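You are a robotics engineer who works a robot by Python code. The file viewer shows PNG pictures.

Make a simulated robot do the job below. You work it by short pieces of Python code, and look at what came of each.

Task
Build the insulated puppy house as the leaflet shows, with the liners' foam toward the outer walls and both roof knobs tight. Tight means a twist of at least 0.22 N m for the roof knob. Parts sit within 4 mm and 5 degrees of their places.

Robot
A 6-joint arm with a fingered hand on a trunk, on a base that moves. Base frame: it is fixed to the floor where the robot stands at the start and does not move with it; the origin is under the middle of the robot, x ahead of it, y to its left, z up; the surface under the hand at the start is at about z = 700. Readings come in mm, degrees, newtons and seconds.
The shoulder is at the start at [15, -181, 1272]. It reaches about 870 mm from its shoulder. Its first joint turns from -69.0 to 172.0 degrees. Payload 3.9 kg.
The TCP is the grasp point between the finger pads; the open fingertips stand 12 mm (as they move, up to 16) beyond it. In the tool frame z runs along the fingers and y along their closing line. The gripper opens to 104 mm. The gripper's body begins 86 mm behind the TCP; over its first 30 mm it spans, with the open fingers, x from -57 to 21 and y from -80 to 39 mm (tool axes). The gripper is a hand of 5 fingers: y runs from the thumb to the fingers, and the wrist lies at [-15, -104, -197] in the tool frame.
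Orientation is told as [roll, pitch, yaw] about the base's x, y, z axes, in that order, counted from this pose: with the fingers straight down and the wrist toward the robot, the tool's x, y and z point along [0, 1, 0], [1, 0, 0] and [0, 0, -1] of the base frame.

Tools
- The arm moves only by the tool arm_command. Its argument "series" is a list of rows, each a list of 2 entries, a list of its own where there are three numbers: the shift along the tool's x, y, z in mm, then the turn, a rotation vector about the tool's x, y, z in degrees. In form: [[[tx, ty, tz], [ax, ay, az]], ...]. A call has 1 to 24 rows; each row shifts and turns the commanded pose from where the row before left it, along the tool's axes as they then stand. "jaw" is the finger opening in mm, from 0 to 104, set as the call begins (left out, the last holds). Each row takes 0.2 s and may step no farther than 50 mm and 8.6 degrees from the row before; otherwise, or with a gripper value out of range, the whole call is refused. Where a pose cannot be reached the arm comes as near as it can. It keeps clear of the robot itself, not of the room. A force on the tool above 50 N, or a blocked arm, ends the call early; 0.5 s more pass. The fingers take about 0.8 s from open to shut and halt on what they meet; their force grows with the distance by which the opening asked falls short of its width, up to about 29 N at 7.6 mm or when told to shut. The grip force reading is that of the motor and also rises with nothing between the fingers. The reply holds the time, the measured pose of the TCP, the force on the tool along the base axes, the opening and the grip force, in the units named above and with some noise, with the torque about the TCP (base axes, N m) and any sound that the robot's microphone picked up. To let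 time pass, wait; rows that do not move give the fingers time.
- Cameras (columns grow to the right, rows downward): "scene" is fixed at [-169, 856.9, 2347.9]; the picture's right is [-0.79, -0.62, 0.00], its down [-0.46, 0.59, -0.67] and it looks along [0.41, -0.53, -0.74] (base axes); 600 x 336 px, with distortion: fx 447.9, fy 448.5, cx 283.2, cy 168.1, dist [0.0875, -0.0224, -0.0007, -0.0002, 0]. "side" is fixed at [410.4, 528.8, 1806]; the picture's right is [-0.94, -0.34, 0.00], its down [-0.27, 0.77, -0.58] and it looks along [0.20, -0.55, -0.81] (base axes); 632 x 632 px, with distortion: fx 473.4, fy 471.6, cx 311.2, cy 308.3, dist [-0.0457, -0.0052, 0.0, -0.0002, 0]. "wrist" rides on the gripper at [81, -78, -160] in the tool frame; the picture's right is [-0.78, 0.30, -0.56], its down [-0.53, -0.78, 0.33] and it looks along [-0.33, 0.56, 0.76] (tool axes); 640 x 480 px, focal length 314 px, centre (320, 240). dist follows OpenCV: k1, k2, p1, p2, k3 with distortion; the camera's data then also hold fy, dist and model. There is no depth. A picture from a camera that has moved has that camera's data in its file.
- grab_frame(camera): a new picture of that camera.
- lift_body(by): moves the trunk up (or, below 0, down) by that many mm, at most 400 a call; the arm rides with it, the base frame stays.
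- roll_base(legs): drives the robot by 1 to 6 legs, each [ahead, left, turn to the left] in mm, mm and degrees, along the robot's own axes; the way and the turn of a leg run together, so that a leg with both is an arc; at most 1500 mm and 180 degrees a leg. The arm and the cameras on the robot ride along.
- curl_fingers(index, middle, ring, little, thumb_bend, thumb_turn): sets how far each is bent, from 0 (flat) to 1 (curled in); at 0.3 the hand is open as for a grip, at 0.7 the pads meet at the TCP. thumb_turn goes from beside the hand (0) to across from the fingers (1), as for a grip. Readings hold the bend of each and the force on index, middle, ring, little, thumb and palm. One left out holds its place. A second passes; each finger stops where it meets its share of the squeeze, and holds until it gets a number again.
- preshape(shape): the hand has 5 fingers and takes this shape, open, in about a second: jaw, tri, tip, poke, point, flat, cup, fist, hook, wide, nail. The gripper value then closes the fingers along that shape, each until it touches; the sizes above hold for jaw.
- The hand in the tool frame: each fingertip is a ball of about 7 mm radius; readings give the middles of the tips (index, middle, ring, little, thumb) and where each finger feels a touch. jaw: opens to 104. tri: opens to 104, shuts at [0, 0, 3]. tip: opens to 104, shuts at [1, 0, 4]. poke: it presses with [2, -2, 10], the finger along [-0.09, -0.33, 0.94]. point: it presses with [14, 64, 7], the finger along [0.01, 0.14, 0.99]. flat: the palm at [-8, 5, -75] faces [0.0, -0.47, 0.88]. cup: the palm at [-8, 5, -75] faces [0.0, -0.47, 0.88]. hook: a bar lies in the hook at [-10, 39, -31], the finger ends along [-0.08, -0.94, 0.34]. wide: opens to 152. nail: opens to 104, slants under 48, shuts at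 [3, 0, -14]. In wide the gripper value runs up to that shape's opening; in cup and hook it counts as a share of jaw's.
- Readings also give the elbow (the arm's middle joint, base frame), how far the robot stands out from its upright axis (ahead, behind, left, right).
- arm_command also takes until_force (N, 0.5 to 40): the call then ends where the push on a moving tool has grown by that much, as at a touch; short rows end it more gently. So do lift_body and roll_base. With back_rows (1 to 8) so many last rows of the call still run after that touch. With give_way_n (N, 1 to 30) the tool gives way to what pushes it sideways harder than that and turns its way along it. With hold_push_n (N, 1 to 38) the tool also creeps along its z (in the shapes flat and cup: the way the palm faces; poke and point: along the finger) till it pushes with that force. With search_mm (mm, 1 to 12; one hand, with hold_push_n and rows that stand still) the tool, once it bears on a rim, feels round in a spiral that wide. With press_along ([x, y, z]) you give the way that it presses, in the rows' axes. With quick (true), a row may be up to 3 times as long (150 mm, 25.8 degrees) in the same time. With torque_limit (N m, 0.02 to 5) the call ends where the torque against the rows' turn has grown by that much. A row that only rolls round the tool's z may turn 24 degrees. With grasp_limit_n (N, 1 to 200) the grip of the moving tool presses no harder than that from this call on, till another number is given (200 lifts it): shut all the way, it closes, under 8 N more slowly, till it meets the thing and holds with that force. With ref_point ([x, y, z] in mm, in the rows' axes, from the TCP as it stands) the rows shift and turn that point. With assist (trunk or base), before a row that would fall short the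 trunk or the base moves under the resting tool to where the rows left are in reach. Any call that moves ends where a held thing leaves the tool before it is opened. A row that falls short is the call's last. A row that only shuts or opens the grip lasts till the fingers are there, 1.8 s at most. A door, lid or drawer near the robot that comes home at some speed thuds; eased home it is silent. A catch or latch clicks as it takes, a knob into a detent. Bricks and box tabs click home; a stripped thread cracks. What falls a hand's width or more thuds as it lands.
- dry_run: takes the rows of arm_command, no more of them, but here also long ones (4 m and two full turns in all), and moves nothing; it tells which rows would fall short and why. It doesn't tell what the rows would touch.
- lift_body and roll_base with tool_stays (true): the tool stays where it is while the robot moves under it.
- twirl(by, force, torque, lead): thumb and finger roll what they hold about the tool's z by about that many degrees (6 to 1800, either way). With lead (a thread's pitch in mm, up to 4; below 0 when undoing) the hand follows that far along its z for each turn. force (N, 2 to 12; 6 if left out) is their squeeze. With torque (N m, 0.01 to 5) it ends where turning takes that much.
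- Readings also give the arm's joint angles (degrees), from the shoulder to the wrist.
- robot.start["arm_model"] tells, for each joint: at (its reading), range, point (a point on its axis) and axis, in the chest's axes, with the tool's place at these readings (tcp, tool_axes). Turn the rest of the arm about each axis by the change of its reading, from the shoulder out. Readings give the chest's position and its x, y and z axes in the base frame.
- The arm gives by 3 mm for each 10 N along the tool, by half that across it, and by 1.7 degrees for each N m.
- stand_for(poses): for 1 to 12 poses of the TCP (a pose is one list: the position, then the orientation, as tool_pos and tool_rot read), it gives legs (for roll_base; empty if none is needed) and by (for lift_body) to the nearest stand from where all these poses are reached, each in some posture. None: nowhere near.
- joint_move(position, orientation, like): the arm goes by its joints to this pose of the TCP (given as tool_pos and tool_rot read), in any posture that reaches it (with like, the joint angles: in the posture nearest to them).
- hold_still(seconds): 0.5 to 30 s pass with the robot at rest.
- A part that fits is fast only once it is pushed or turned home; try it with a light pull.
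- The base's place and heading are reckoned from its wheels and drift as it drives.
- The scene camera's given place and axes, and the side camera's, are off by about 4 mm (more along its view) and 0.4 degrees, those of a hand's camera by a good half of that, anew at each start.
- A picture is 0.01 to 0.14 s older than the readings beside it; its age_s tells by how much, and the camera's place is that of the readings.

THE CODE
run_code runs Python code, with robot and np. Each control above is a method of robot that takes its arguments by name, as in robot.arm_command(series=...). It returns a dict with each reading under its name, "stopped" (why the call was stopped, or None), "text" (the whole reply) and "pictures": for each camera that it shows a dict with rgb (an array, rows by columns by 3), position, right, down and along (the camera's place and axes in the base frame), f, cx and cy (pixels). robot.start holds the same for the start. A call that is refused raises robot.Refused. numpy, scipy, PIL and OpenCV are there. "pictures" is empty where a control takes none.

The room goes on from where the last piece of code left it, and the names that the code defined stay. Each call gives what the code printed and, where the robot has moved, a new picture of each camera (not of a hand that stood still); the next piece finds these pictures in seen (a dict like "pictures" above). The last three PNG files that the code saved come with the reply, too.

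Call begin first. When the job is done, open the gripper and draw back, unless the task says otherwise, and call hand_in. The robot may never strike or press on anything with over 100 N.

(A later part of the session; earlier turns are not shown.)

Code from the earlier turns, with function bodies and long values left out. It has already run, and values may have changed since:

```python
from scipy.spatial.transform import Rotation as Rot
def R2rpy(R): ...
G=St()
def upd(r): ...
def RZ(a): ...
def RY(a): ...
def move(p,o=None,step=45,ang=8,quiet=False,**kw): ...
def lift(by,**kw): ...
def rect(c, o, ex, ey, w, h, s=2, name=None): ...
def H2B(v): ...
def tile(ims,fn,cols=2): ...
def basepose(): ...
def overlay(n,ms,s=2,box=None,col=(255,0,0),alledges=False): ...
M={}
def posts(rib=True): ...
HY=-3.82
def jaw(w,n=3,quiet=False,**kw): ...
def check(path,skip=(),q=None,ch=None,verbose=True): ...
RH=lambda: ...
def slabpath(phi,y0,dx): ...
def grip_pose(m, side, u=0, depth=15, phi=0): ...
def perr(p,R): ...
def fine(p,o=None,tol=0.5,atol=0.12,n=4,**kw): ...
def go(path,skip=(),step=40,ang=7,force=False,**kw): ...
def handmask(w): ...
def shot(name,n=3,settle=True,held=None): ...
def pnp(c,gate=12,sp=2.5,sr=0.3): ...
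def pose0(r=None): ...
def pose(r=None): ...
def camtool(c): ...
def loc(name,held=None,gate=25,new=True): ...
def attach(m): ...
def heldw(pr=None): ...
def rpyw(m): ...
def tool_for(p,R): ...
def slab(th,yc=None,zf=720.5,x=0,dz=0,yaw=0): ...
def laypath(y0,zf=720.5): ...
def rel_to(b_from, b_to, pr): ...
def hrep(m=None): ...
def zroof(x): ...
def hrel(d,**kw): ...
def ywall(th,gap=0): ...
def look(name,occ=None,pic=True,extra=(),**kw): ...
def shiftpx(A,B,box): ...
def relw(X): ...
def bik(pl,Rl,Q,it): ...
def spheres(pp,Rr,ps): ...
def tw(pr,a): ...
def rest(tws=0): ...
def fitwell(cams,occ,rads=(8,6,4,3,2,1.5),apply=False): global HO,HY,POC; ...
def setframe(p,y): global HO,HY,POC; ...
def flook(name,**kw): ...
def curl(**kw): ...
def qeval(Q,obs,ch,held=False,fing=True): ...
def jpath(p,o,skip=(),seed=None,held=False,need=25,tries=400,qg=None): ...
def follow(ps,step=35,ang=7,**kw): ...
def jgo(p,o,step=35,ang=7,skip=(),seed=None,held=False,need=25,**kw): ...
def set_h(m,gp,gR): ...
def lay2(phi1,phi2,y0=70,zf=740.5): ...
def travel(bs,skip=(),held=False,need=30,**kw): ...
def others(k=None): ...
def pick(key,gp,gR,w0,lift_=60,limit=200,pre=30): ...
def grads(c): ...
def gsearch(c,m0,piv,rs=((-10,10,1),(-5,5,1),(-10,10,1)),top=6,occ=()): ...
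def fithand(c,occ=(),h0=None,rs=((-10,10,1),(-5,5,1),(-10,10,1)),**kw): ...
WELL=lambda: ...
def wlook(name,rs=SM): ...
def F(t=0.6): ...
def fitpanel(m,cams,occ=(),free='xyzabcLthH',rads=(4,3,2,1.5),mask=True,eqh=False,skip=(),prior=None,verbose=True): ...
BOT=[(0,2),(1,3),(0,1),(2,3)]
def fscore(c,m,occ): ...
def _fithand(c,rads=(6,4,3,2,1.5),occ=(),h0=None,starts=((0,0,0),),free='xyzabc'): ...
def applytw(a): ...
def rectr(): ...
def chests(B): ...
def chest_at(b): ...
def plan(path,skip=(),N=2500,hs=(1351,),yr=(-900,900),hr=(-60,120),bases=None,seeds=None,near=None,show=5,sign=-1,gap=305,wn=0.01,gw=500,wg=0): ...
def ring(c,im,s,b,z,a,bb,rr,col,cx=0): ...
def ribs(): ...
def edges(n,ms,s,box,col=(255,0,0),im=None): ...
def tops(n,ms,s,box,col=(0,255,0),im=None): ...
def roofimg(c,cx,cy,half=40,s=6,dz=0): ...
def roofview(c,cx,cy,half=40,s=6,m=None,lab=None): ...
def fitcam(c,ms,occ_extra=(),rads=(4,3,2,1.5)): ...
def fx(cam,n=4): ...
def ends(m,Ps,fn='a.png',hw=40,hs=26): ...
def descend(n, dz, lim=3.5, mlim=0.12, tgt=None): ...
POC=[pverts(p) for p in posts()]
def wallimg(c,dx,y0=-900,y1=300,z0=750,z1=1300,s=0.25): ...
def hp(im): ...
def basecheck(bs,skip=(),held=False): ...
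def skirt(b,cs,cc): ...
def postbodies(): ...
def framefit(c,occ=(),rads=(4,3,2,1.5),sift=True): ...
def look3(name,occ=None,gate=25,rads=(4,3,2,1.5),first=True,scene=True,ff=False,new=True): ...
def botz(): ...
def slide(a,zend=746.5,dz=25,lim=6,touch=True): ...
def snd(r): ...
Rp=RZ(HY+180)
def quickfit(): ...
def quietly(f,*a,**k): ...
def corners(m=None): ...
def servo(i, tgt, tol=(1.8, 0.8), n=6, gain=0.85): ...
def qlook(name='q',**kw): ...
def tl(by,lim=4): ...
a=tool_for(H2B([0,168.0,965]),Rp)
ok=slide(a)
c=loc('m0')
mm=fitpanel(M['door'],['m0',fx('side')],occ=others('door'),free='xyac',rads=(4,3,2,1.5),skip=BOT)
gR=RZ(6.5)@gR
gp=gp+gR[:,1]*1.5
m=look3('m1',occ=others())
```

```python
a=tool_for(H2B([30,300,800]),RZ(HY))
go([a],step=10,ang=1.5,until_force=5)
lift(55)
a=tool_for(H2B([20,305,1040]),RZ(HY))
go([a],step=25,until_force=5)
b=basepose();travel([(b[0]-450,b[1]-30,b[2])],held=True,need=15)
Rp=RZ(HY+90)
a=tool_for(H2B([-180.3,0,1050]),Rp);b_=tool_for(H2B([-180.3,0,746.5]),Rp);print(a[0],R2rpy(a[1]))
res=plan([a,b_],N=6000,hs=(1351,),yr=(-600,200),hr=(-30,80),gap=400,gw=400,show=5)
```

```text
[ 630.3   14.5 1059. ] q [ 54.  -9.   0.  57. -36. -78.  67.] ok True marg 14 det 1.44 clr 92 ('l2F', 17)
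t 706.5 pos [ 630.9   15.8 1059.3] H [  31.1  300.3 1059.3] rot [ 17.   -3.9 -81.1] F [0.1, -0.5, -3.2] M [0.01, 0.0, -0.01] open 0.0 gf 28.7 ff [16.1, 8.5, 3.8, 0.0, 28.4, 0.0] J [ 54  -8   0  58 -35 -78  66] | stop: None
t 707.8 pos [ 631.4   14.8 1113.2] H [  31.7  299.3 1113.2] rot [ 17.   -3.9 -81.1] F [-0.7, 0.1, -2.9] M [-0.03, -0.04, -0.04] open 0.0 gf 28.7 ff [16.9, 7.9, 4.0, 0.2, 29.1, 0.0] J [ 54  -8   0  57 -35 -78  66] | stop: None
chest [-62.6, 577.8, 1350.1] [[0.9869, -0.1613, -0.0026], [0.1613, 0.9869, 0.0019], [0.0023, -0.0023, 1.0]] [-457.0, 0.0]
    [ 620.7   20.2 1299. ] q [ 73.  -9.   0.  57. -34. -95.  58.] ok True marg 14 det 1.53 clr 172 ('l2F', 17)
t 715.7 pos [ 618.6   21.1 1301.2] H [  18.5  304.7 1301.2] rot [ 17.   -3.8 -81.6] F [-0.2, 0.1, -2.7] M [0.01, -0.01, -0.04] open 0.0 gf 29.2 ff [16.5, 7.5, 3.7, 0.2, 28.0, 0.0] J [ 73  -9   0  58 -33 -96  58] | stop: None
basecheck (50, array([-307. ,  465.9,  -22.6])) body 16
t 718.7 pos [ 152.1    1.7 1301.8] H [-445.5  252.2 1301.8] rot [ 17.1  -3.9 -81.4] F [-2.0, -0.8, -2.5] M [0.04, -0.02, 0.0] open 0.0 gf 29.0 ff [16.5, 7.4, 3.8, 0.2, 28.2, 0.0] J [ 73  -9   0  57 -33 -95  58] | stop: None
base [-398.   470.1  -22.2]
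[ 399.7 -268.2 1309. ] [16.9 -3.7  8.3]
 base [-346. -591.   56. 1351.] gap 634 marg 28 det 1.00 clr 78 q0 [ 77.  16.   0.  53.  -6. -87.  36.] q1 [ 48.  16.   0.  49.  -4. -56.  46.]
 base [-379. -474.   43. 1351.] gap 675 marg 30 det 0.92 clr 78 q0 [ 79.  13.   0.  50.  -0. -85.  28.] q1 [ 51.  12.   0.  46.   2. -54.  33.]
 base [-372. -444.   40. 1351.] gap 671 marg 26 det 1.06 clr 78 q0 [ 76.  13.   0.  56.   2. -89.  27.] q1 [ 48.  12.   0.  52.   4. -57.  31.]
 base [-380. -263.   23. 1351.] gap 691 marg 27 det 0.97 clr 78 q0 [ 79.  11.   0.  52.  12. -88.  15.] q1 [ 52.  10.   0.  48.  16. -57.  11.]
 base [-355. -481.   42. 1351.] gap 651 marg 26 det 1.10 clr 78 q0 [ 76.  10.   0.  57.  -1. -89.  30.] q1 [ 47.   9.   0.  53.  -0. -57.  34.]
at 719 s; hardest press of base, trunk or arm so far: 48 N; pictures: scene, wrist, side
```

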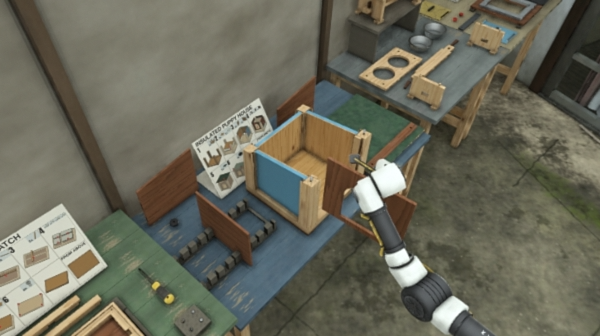

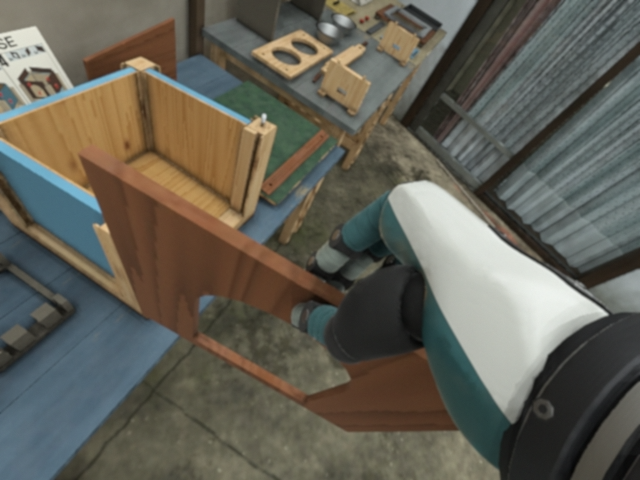

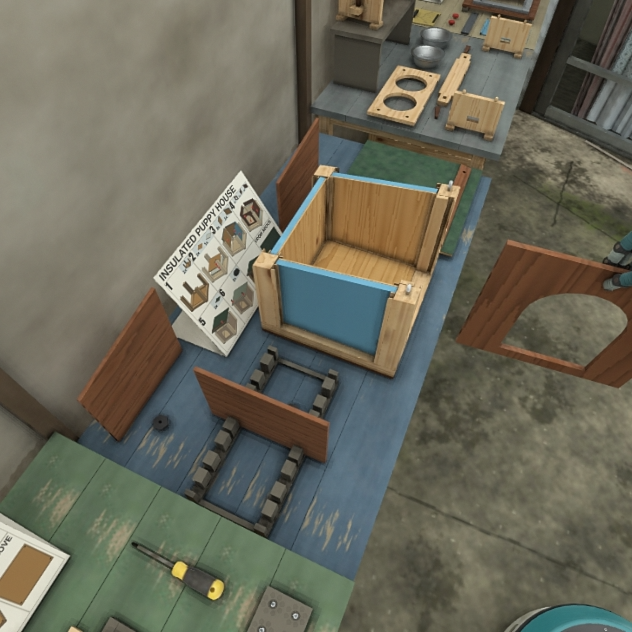

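```python
bI=np.array([-360,-400,36,1351])
a=tool_for(H2B([-180.3,0,1060]),Rp)
print(check([a,b_],q=[76,13,0,56,2,-89,27],ch=chest_at(bI)))
pr=rel_to(bI,basepose(),a);print(pr[0],R2rpy(pr[1]))
go([pr],step=25,ang=3)
travel([(-540,-400,36)],held=True,need=15)
G.pin=G.h['R'].T@(-G.h['p'])
c=loc('m2',held=heldw(),gate=70);m=fithand(c,occ=POC,rs=((-8,8,1),(-6,6,1),(-10,10,1)));hrep(m);G.pin=None
overlay('m2',[m]+posts(),1.6).save('a.png');print(basepose())
```

```text
[ 399.7 -268.2 1319. ] q [ 75.  11.   0.  61.   4. -93.  25.] ok True marg 22 det 1.34 clr 296 ('stud-1', 17)
    [ 399.7 -268.2 1005.5] q [ 44.  11.   0.  59.   6. -60.  27.] ok True marg 24 det 1.18 clr 78 ('post0', 13)
True
[ 114.5 -106.  1319. ] [ 16.9  -3.7 -49.9]
    [ 114.5 -106.  1319. ] q [ 77.  11.   0.  59.   4. -92.  25.] ok True marg 18 det 1.35 clr 362 ('post1', 17)
t 721.9 pos [ 116.1 -103.5 1316.9] H [-473.9  144.7 1316.9] rot [ 16.8  -3.8 -49.7] F [0.1, 0.7, -2.6] M [0.0, 0.02, -0.01] open 0.0 gf 29.4 ff [17.7, 7.2, 3.5, 0.1, 28.6, 0.0] J [ 76  11   0  59   4 -92  24] | stop: None
basecheck (92, array([-540. , -400. ,   11.9])) body 481
t 730.2 pos [ 223.7 -232.4 1318. ] H [-357.4   23.8 1318. ] rot [16.8 -3.6 11.6] F [-0.4, 0.5, -3.3] M [-0.04, -0.02, 0.0] open 0.0 gf 28.9 ff [17.0, 6.9, 3.2, 0.2, 27.3, 0.0] J [ 76  11   0  59   4 -92  24] | stop: None
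base [-530.3 -410.9   39.3]
reloc n 89 inl 80 med 0.39 shift at cam [ 0.8 -8.1] yaw -1.69
D [-27.7, -79.45, -14.88] base [-534.8 -399.4   37.6]
pnp n 91 med 0.26 dp [ 2.4  2.6 -0.2] dr [-0.17, 0.07, -0.02]
tool corr [3.8 2.6 1.6] [-0.1, 0.03, 0.03]
scores [17, 111, 80, 73, 59, 42, 50] TCP in panel [  0.4  -1.6 258.7] turn since last [-0.47, -1.42, 5.18]
held: bottom ends [-335.3 -127.4 1057.7] [-371.5  170.3 1064. ] top ends [-336.4 -133.4 1334.7] [-372.6  164.3 1341. ] rpy(H) [-0.37, -1.21, 96.94]
[-534.8 -399.4   37.6]
at 731 s; hardest press of base, trunk or arm so far: 48 N; pictures: scene, wrist, side, a.png
```

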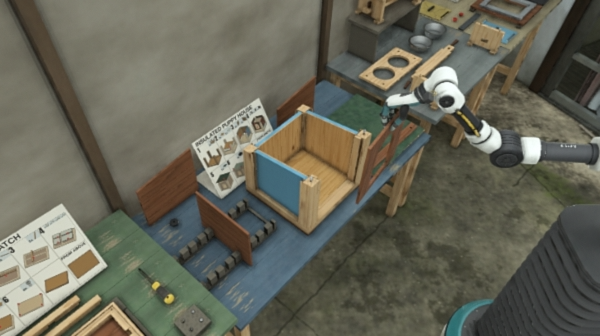

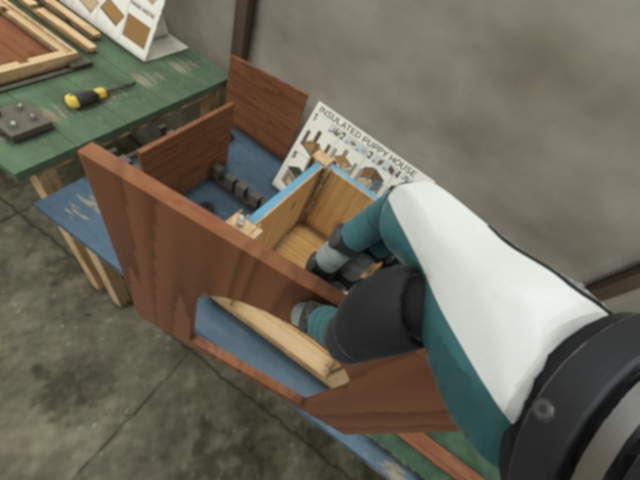

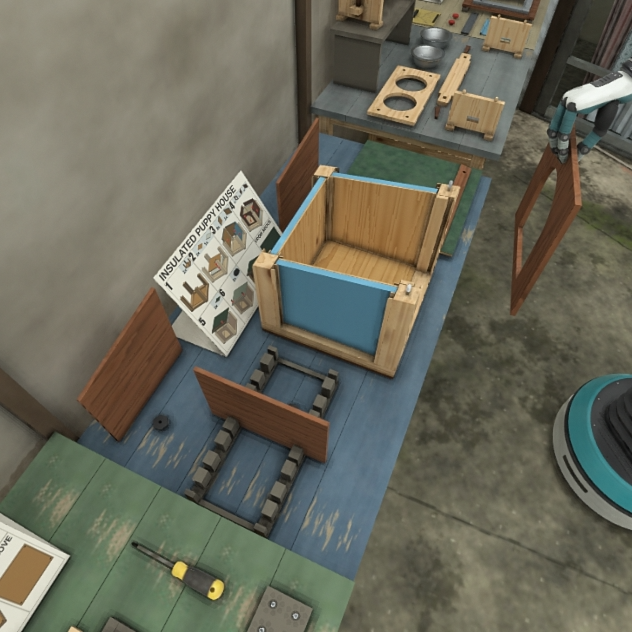

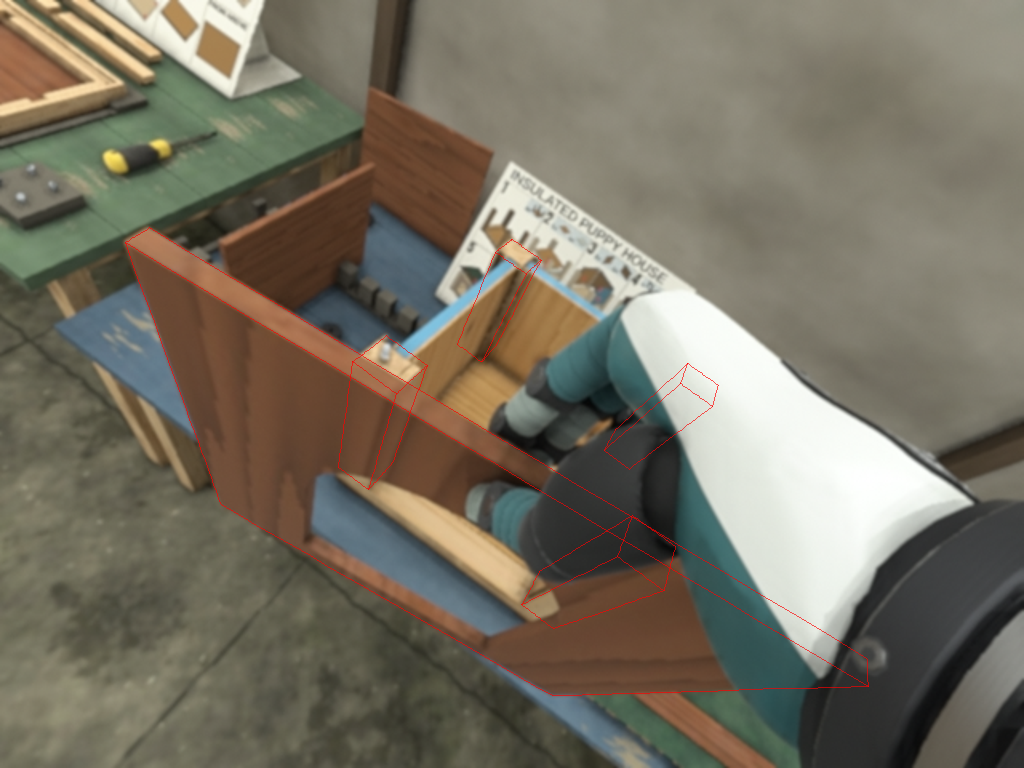

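```python
a=tool_for(H2B([-355,0,1075]),Rp);go([a],step=10,ang=1)
travel([(-362,-400,37.6)],held=True,need=8)
def qlook(name='q',wide=False,**kw):
    upd(robot.hold_still(seconds=0.5))
    if wide:
        G.pin=G.h['R'].T@(-G.h['p']);c=quietly(loc,name,held=heldw(),gate=40);quietly(fithand,c,occ=POC,rs=((-6,6,1),(-5,5,1),(-9,9,1)));G.pin=None
    m=quietly(look3,name,ff=True,**kw);G.m=m;A,B=corners(m)
    print('  ends',A,B,'rpy',Rot.from_matrix(RZ(-HY)@m['R']).as_euler('xyz',degrees=True).round(2).tolist(),'pin',G.h['R'].T@(-G.h['p']),'tool',R2rpy(pose()[1]),'F',G.r['mean force']);return m
m=qlook('m3',wide=True)
Rt=Rp@RY(2.5)
a=tool_for(H2B([-180.3,0,1050]),Rt);go([a],step=4,ang=.6,until_force=4)
m=qlook('m4',wide=True);ends(m,[[-180,148,1030],[-180,-148,1030]])
```

```text
[ 226.1 -256.  1333.7] q [ 78.  10.   0.  60.  -3. -95.  29.] ok True marg 20 det 1.38 clr 342 ('post0', 17)
t 732.7 pos [ 227.7 -257.9 1334.7] H [-351.6   -1.3 1334.7] rot [15.5 -3.4  3.2] F [-0.4, 0.7, -2.7] M [0.01, 0.03, 0.0] open 0.0 gf 29.2 ff [16.9, 6.8, 3.4, 0.2, 27.4, 0.0] J [ 77  11   0  60  -2 -95  29] | stop: None
basecheck (13, array([-362. , -400. ,   37.6])) body 464
t 735.0 pos [ 395.9 -266.1 1331.9] H [-183.3    2.4 1331.9] rot [15.5 -3.4  3. ] F [-0.6, -0.1, -2.4] M [0.0, -0.02, -0.01] open 0.0 gf 28.9 ff [16.6, 6.8, 3.3, 0.2, 26.9, 0.0] J [ 77  11   0  61  -2 -95  29] | stop: None
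base [-358.5 -404.9   37.7]
  ends [-181.2 -146.5 1073.7] [-179.6  153.5 1072.1] rpy [-0.47, 0.31, 89.69] pin [ -1.7  -1.  259.9] tool [15.5 -3.4  3. ] F [0.07, 0.21, -2.75]
    [ 400.4 -259.1 1309.7] q [ 75.   9.   0.  62.  -5. -95.  28.] ok True marg 20 det 1.42 clr 304 ('stud-1', 17)
t 738.4 pos [ 401.6 -258.3 1311.2] H [-178.1   10.6 1311.2] rot [13.4 -2.5  3.6] F [0.2, 0.6, -3.3] M [0.01, 0.03, 0.02] open 0.1 gf 28.9 ff [16.9, 7.0, 3.2, 0.2, 27.1, 0.0] J [ 76  10   0  58  -4 -93  28] | stop: None
  ends [-178.3 -148.2 1056.4] [-178.8  151.5 1045.4] rpy [-0.18, 2.1, 90.1] pin [ -1.2  -1.5 259.1] tool [13.4 -2.7  3.6] F [0.0, 0.43, -2.57]
at 740 s; hardest press of base, trunk or arm so far: 48 N; pictures: scene, wrist, side, a.png
```

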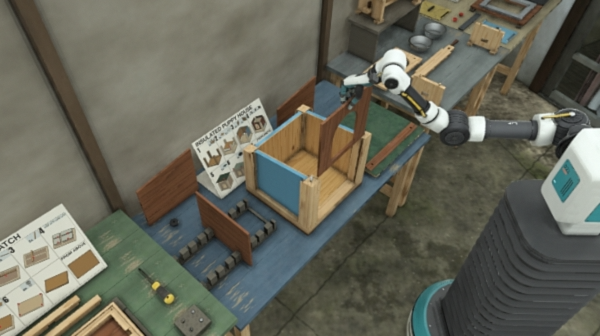

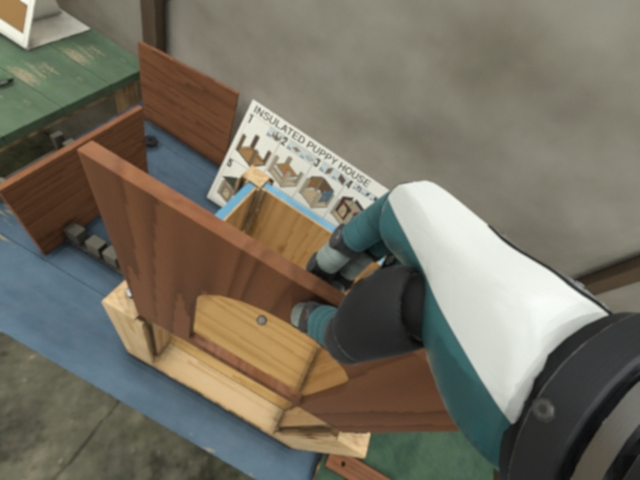

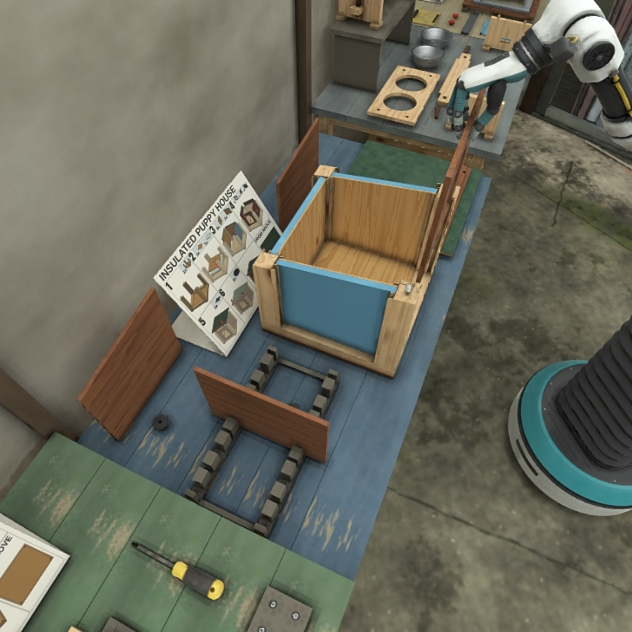

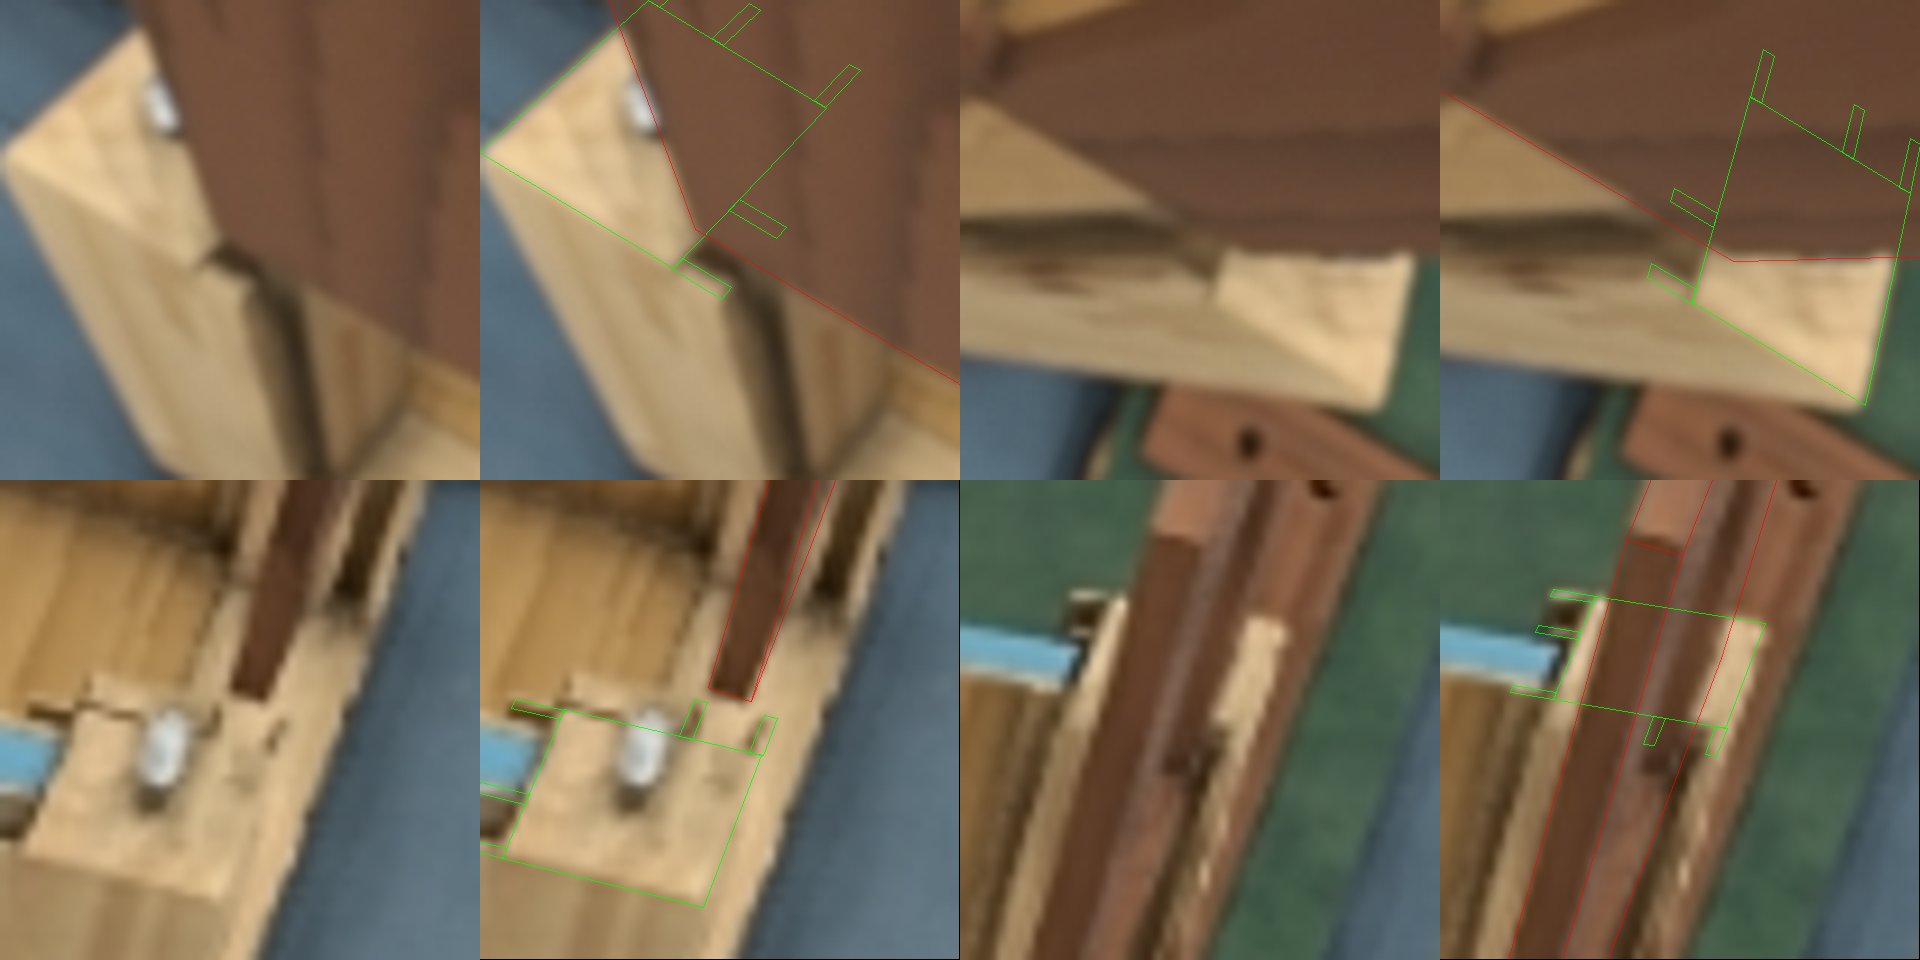

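```python
tl(-10)
ok=servo(1,[-180.3,149.3,1035],tol=(0.8,1.8));print(ok)
if ok:
    tl(-10);m=qlook('m5')
ends(G.m,[[-180,148,1030],[-180,-148,1030]])
```

```text
trunk -10 z 1299.1 F [-0.8, 0.2, -3.2] 
  ends [-180.3 -150.3 1047.3] [-178.   149.4 1034. ] rpy [-0.33, 2.56, 89.55] pin [ -1.   -1.5 259.2] tool [13.4 -2.7  3.6] F [0.09, 0.1, -2.52]
  ends [-182.4 -151.  1048.9] [-180.4  148.6 1035.3] rpy [-0.22, 2.59, 89.6] pin [ -0.9  -1.5 259.3] tool [13.4 -2.7  3.6] F [0.05, -0.3, -2.6]
True
trunk -10 z 1290.3 F [0.0, -0.4, -3.1] 
  ends [-178.6 -148.4 1036.8] [-180.4  151.3 1026.3] rpy [-0.71, 2.02, 90.34] pin [ -1.4  -1.7 259.3] tool [13.3 -2.7  3.6] F [0.18, -0.07, -2.91]
at 746 s; hardest press of base, trunk or arm so far: 48 N; pictures: scene, wrist, side, a.png
```

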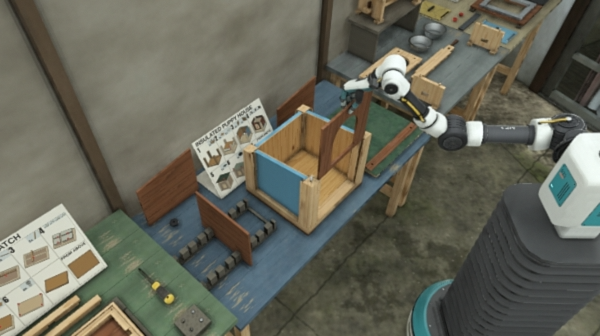

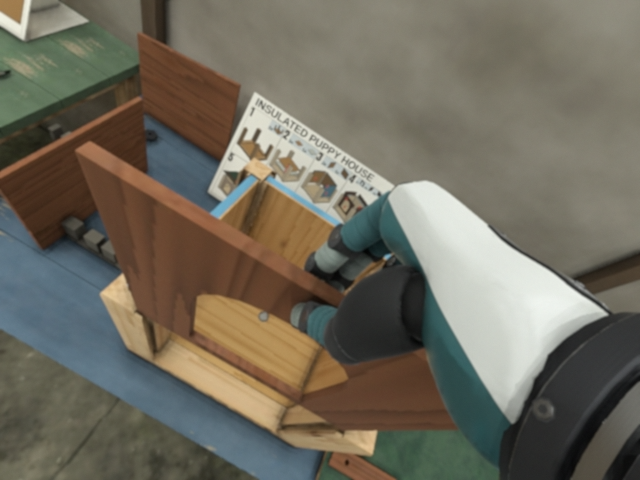

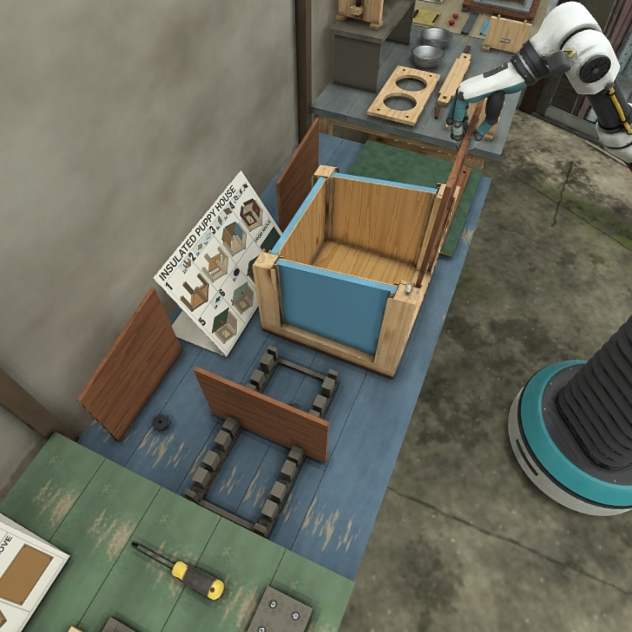

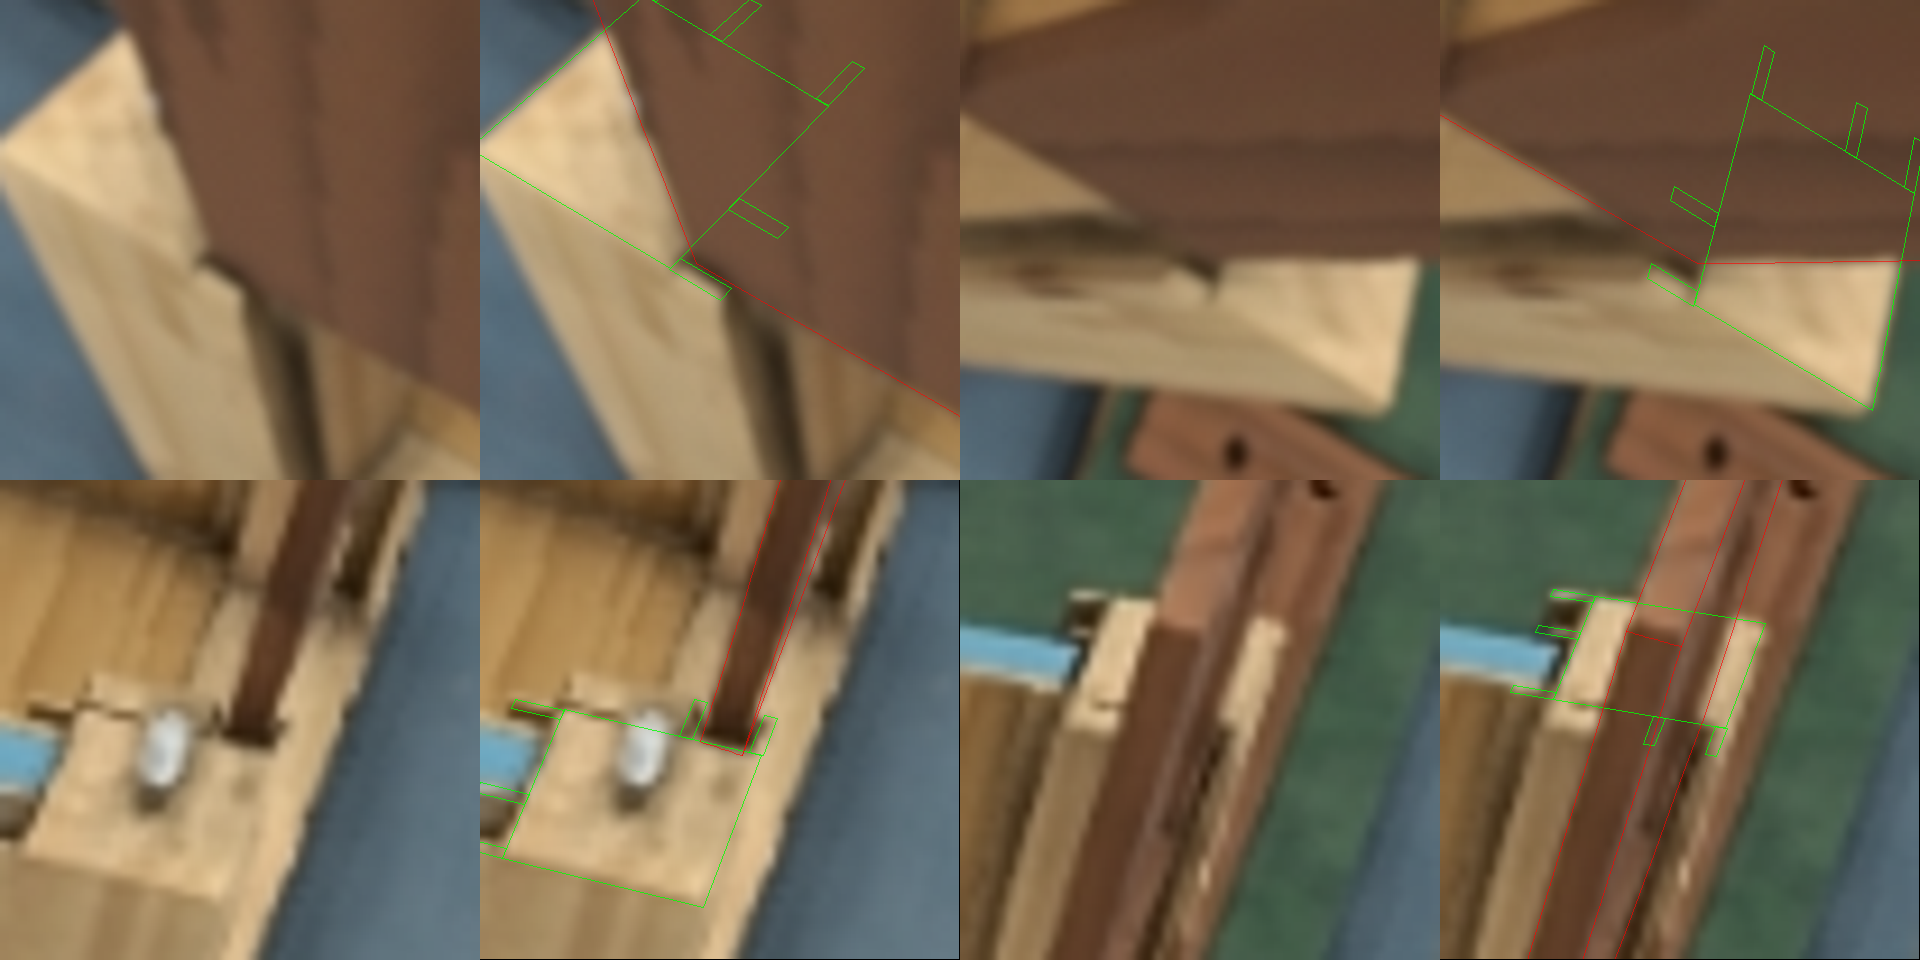

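```python
tl(-3)
ok=servo(0,[-180.3,-150.2,1033.5],tol=(0.9,1.8),gain=0.6);print(ok)
if ok:
    tl(-14);m=qlook('m6')
ends(G.m,[[-180,148,1030],[-180,-148,1030]])
```

```text
trunk -3 z 1285.9 F [-0.9, -0.1, -3.4] 
  ends [-181.4 -148.2 1033.3] [-180.4  151.6 1023.4] rpy [-0.53, 1.89, 89.81] pin [ -0.9  -2.1 259.3] tool [13.3 -2.7  3.6] F [-0.03, 0.15, -2.45]
  ends [-180.  -148.1 1033.1] [-179.   151.7 1024.4] rpy [-0.61, 1.65, 89.8] pin [ -1.   -2.1 259.3] tool [13.4 -2.7  3.6] F [-0.12, -0.34, -2.48]
  ends [-180.4 -149.4 1033.4] [-179.   150.4 1024.4] rpy [-0.66, 1.71, 89.72] pin [ -1.   -2.2 259.2] tool [13.4 -2.7  3.6] F [-0.22, -0.03, -3.25]
True
trunk -14 z 1275.8 F [0.2, 0.2, -3.3] 
  ends [-180.6 -149.6 1019.7] [-179.2  150.2 1010.8] rpy [-0.64, 1.7, 89.74] pin [ -1.   -2.1 259.3] tool [13.4 -2.7  3.6] F [0.1, 0.66, -2.51]
at 754 s; hardest press of base, trunk or arm so far: 48 N; pictures: scene, wrist, side, a.png
```

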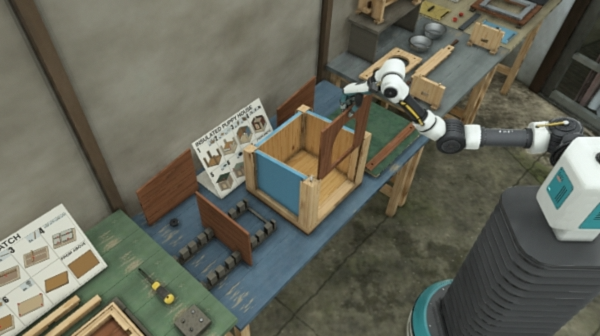

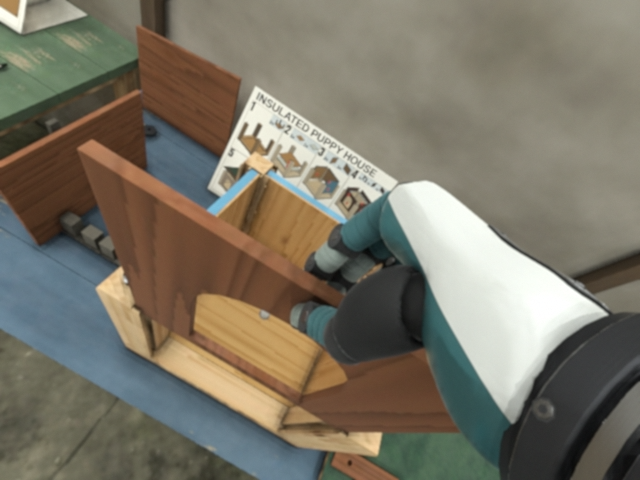

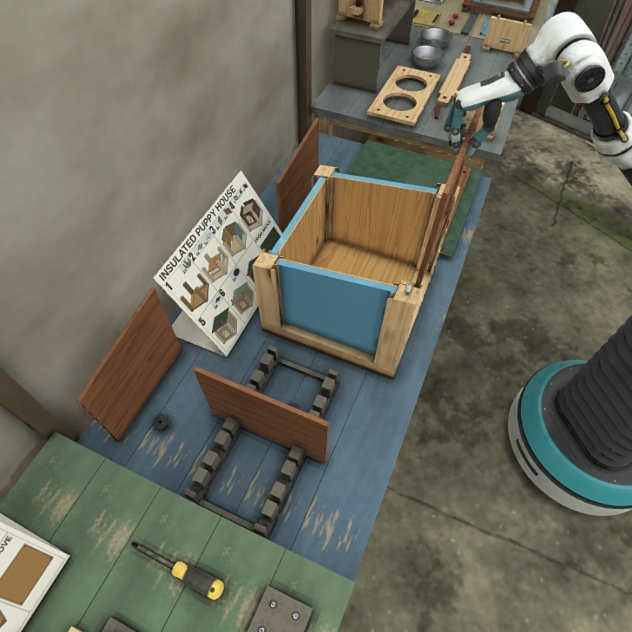

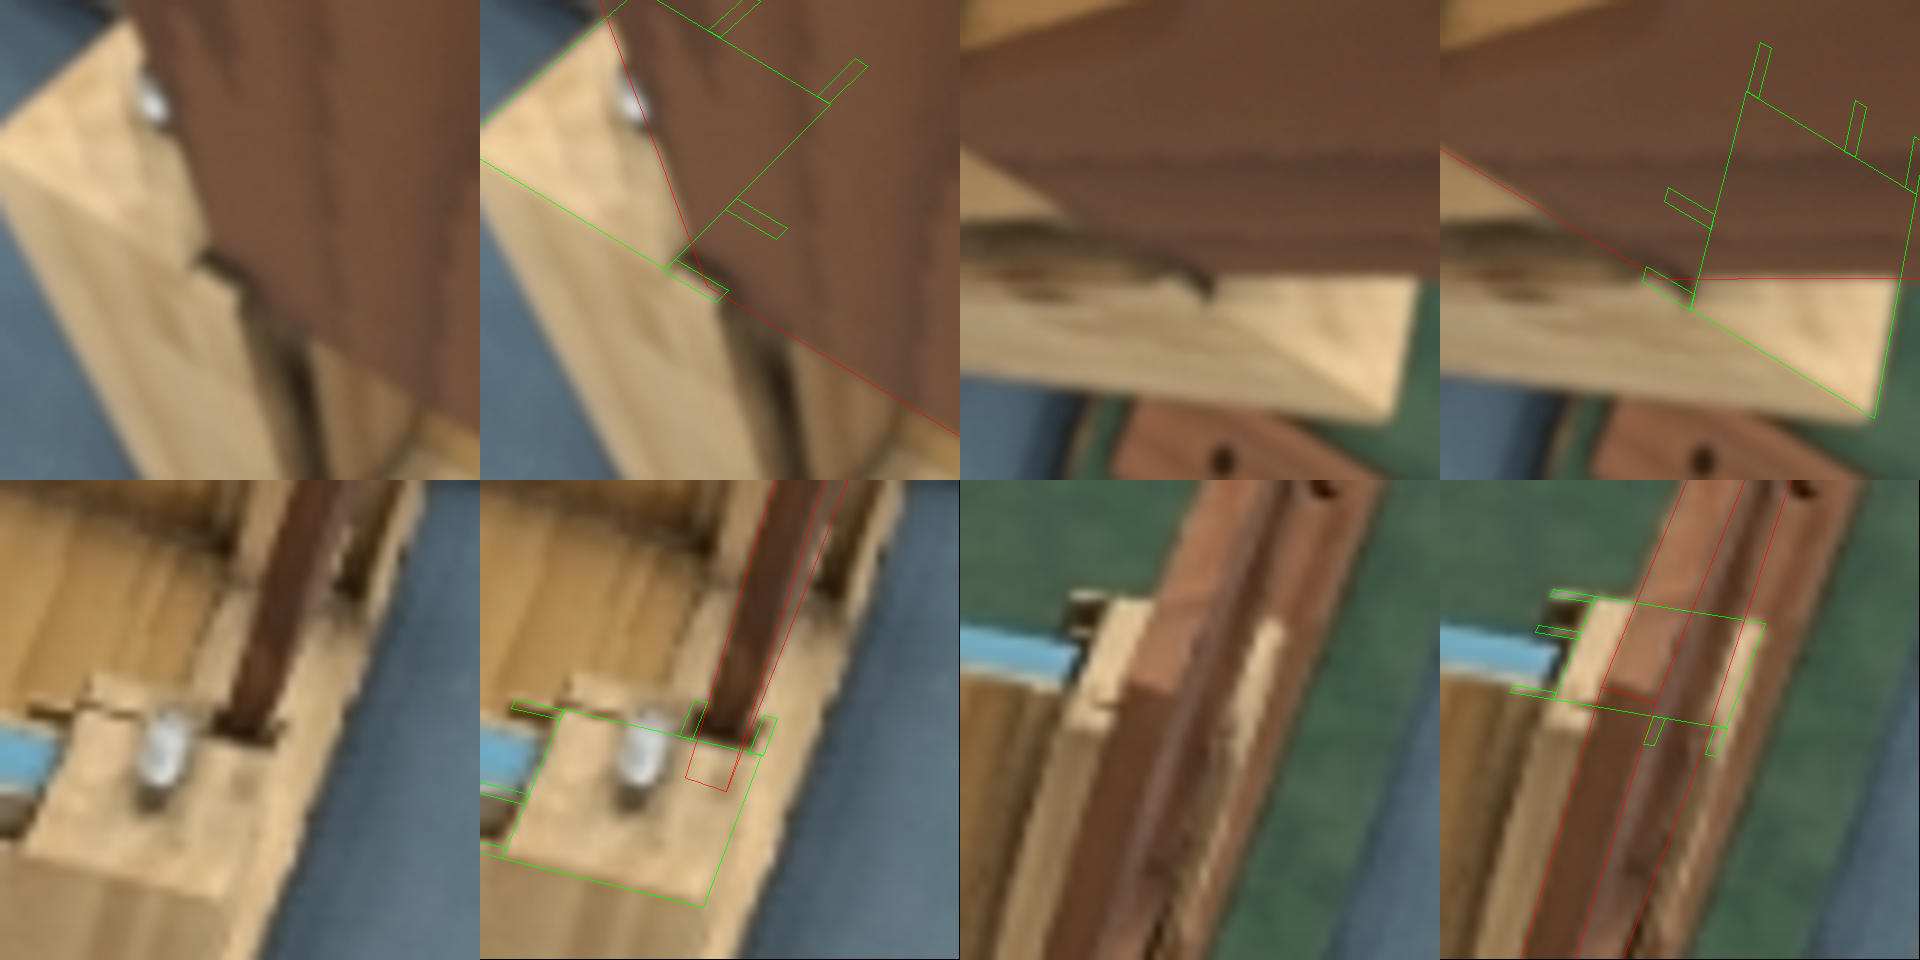

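```python
tl(-10)
a=tool_for(H2B([-180.3,0,995]),Rp)
assert check([a,tool_for(H2B([-180.3,0,746]),Rp)])
move(*a,step=3,ang=.4,until_force=5,quiet=True)
m=qlook();a=tool_for(H2B([-180.3,0,990]),Rp)
ok=slide(a);print(ok)
if ok:
    jaw(30,5)
    go([(pose()[0]+[0,0,60],pose()[1])],step=15,until_force=5)
    go([(pose()[0]+[40,0,90],pose()[1])],step=25)
    M['doorF']={'p':H2B([-180.3,0,746.5]),'R':RZ(HY+90),'d':np.array([300,10,277,277.])}
    c=loc('m7');framefit(c);G.c3=[c,fx('side',3),fx('scene',3)]
    m=fitpanel(M['doorF'],G.c3,occ=POC,free='yzb',rads=(3,2,1.5),skip=BOT);hrep(m)
    overlay('m7',[m],1.6).save('a.png')
    tile([roofview(c,-160,165,35,6),roofview(c,-160,-165,35,6),roofview(G.c3[1],-160,165,35,6),roofview(G.c3[1],-160,-165,35,6)],'b.png',4)
```

```text
trunk -10 z 1262.7 F [-0.4, -0.6, -2.9] 
    [ 400.7 -269.9 1254.3] q [ 72.  11.   0.  66.  -1. -96.  29.] ok True marg 19 det 1.40 clr 250 ('stud-1', 17)
    [ 400.7 -269.9 1005.3] q [ 45.  12.   0.  67.   1. -71.  33.] ok True marg 21 det 1.33 clr 82 ('post0', 14)
  ends [-179.8 -150.3  996.4] [-179.   149.7  997.5] rpy [0.15, -0.2, 89.84] pin [ -1.2  -2.2 259.4] tool [15.  -2.   3.6] F [-0.27, 0.73, -2.55]
bot [-181.7 -149.   971.5] [-180.9  150.9  972.6] F [-0.2 -0.3 -2.3] M [0.01, -0.02, 0.0] 
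bot [-181.2 -149.8  946.4] [-180.4  150.1  947.5] F [ 0.4  0.6 -2.9] M [0.03, -0.03, -0.02] 
bot [-181.2 -149.3  921.1] [-180.3  150.7  919.7] F [-0.1  0.1 -3.1] M [0.02, -0.02, 0.03] 
bot [-177.2 -151.1  894.3] [-179.5  148.9  895.1] F [-0.1  0.9 -2.8] M [0.02, 0.01, -0.01] 
bot [-184.3 -150.3  872. ] [-182.9  149.7  871.9] F [ 2.2 -0.3 -0.9] M [0.06, -0.01, 0.0] 
bot [-176.1 -149.1  845.5] [-177.8  150.9  845.1] F [-2.2  0.2 -2.2] M [0.01, 0.03, -0.02] 
bot [-180.7 -147.1  821.5] [-180.3  152.8  821.1] F [ 1.  -0.7 -2.9] M [-0.03, -0.02, 0.04] 
bot [-181.5 -150.5  797.3] [-180.6  149.5  797.3] F [ 0.3  2.2 -2.3] M [0.02, -0.01, -0.02] 
bot [-181.2 -148.5  772.2] [-180.3  151.5  771.7] F [-0.2  0.2 -2.6] M [0.01, 0.01, 0.03] 
bot [-178.7 -147.8  752.7] [-177.9  152.2  754.1] F [-0.1 -0.  -2.9] M [0.0, 0.02, 0.04] 
bot [-177.7 -148.1  749.8] [-179.5  151.8  751.7] F [-2.1 -0.7 -0.1] M [0.0, 0.0, 0.0] STOP
bot [-179.1 -149.2  750.3] [-180.3  150.7  750.9] F [-1.9 -1.3  0.6] M [-0.04, -0.03, -0.05] STOP
bot [-180.6 -149.5  750.7] [-179.7  150.5  750.7] F [-1.9 -0.9  0.2] M [0.02, 0.03, 0.06] STOP
False
at 783 s; hardest press of base, trunk or arm so far: 48 N; pictures: scene, wrist, side
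```

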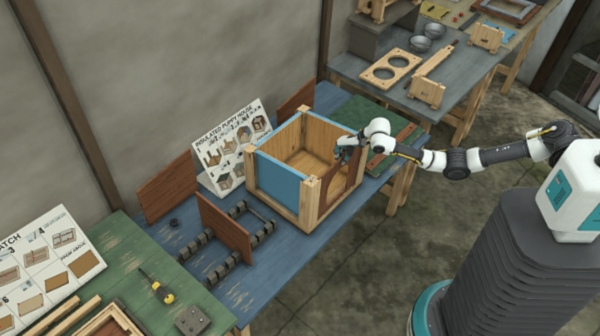

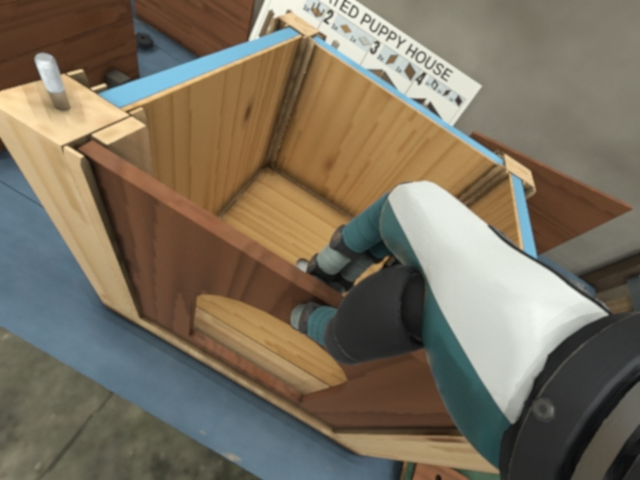

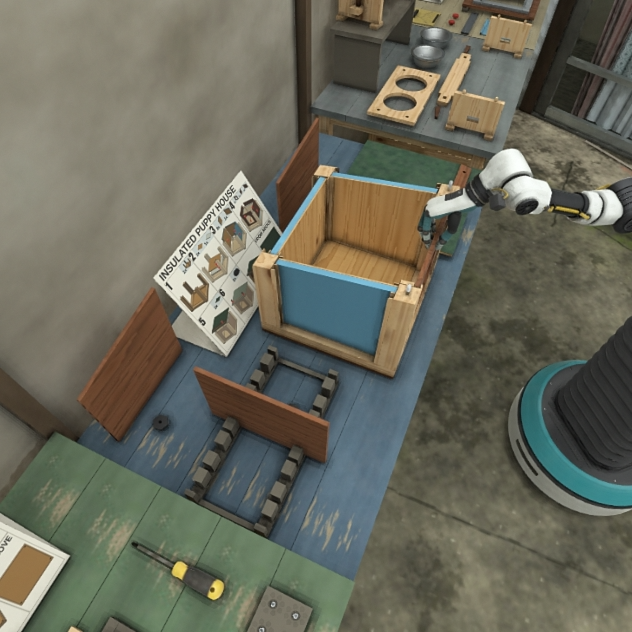

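```python
p,R=pose();move(p+RH()@[-1,-0.5,0],R,quiet=True)
jaw(30,5)
go([(pose()[0]+[0,0,60],pose()[1])],step=15,until_force=5)
go([(pose()[0]+[10,0,70],pose()[1])],step=25)
M['doorF']={'p':H2B([-180.3,0,746.5]),'R':RZ(HY+90),'d':np.array([300,10,280,280.])}
c=loc('m7');framefit(c);G.c3=[c,fx('side',3),fx('scene',3)]
m=fitpanel(M['doorF'],G.c3,occ=POC,free='yzb',rads=(3,2,1.5),skip=BOT);hrep(m)
p,R=pose();go([(p+[-150,0,-40],R)],step=25)
c2=loc('m8');framefit(c2)
m2=fitpanel(M['doorF'],[c,c2]+G.c3[1:],occ=POC,free='yzb',rads=(3,2,1.5),skip=BOT);hrep(m2)
overlay('m8',[m2],1.6).save('a.png')
im=rect(c2,H2B([-186,200,800]),RH()@[0,-1,0],[0,0,-1],400,110,3,name='b.png')
tile([roofview(c,-160,165,35,6),roofview(c,-160,-165,35,6),roofview(G.c3[1],-160,165,35,6),roofview(G.c3[1],-160,-165,35,6)],'c.png',4)
```

```text
t 785.9 pos [ 402.  -269.1 1007.4] H [-177.    -0.2 1007.4] rot [14.5 -2.2  3.7] F [-0.2, 0.3, -0.2] M [-0.03, -0.01, -0.02] open 29.1 gf 0.1 ff [0.1, 0.1, 0.0, 0.0, 0.0, 0.0] J [ 47  12   0  64   1 -70  33] | stop: None
    [ 402.  -269.1 1067.4] q [ 51.  12.   0.  69.   1. -79.  32.] ok True marg 35 det 1.35 clr 102 ('post0', 14)
t 788.9 pos [ 401.4 -269.8 1068.2] H [-177.5   -0.9 1068.2] rot [14.5 -2.2  3.7] F [0.1, 0.1, -0.5] M [-0.01, 0.02, 0.0] open 29.1 gf 0.0 ff [0.0, 0.0, 0.0, 0.0, 0.0, 0.0] J [ 52  12   0  67   1 -78  32] | stop: None
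    [ 411.4 -269.8 1138.2] q [ 59.  12.   0.  67.   1. -85.  30.] ok True marg 30 det 1.38 clr 133 ('post0', 17)
t 790.5 pos [ 409.4 -269.7 1137.2] H [-169.6   -0.3 1137.2] rot [14.4 -2.   3.7] F [0.4, -0.3, 0.0] M [0.0, -0.01, -0.01] open 29.1 gf 0.1 ff [0.1, 0.0, 0.0, 0.0, 0.0, 0.1] J [ 60  12   0  65   1 -84  30] | stop: None
reloc n 174 inl 170 med 0.24 shift at cam [-1.3 -0.6] yaw -0.08
D [-25.31, -80.85, -14.83] base [-355.9 -406.6   37.8]
pnp n 172 med 0.22 dp [ 0.1  1.8 -0.6] dr [-0.09, -0.03, -0.1]
tool corr [0.5 2.9 1.4] [-0.05, 0.01, -0.15]
framefit n 72 172 med 0.15 [-0.5  0.3 -1.2] [-0.0, -0.1, -0.03]
fit n 250 med 0.18 p [ 398.9 -268.7  747.8] rpy [0.0, -0.12, 85.92] d [300.  10. 280. 280.] sd {'y': 0.2, 'z': 0.8, 'b': 0.5}
held: bottom ends [-180.  -150.   747.4] [-180.   150.   748.1] top ends [-180.  -150.6 1027.4] [-180.   149.4 1028.1] rpy(H) [0.0, -0.12, 90.0]
    [ 260.1 -269.2 1098.3] q [  37.    2.    0.  105.   -9. -101.   33.] ok True marg 14 det 1.03 clr 108 ('doorF', 17)
t 793.0 pos [ 261.1 -267.5 1098.9] H [-317.5   -8.6 1098.9] rot [14.4 -2.1  3.6] F [-0.3, -0.7, 0.3] M [0.0, -0.01, 0.02] open 29.1 gf 0.1 ff [0.1, 0.0, 0.1, 0.1, 0.0, 0.0] J [  37    3    0  104   -8 -100   33] | stop: None
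reloc n 125 inl 123 med 0.25 shift at cam [1.2 0.8] yaw -0.03
D [-24.03, -79.93, -14.86] base [-354.9 -405.5   37.7]
pnp n 123 med 0.25 dp [0.3 1.2 0.1] dr [-0.06, 0.01, -0.05]
tool corr [-0.1  0.3 -0. ] [0.03, -0.03, -0.03]
framefit n 78 124 med 0.25 [ 0.   0.8 -0.2] [-0.02, -0.01, -0.05]
fit n 302 med 0.18 p [ 399.1 -268.7  747.1] rpy [0.0, -0.17, 85.92] d [300.  10. 280. 280.] sd {'y': 0.1, 'z': 0.3, 'b': 0.4}
held: bottom ends [-179.9 -150.   746.6] [-179.9  150.   747.5] top ends [-179.9 -150.9 1026.6] [-179.9  149.1 1027.5] rpy(H) [0.0, -0.17, 90.0]
at 793 s; hardest press of base, trunk or arm so far: 48 N; pictures: scene, wrist, side, a.png, b.png, c.png
```

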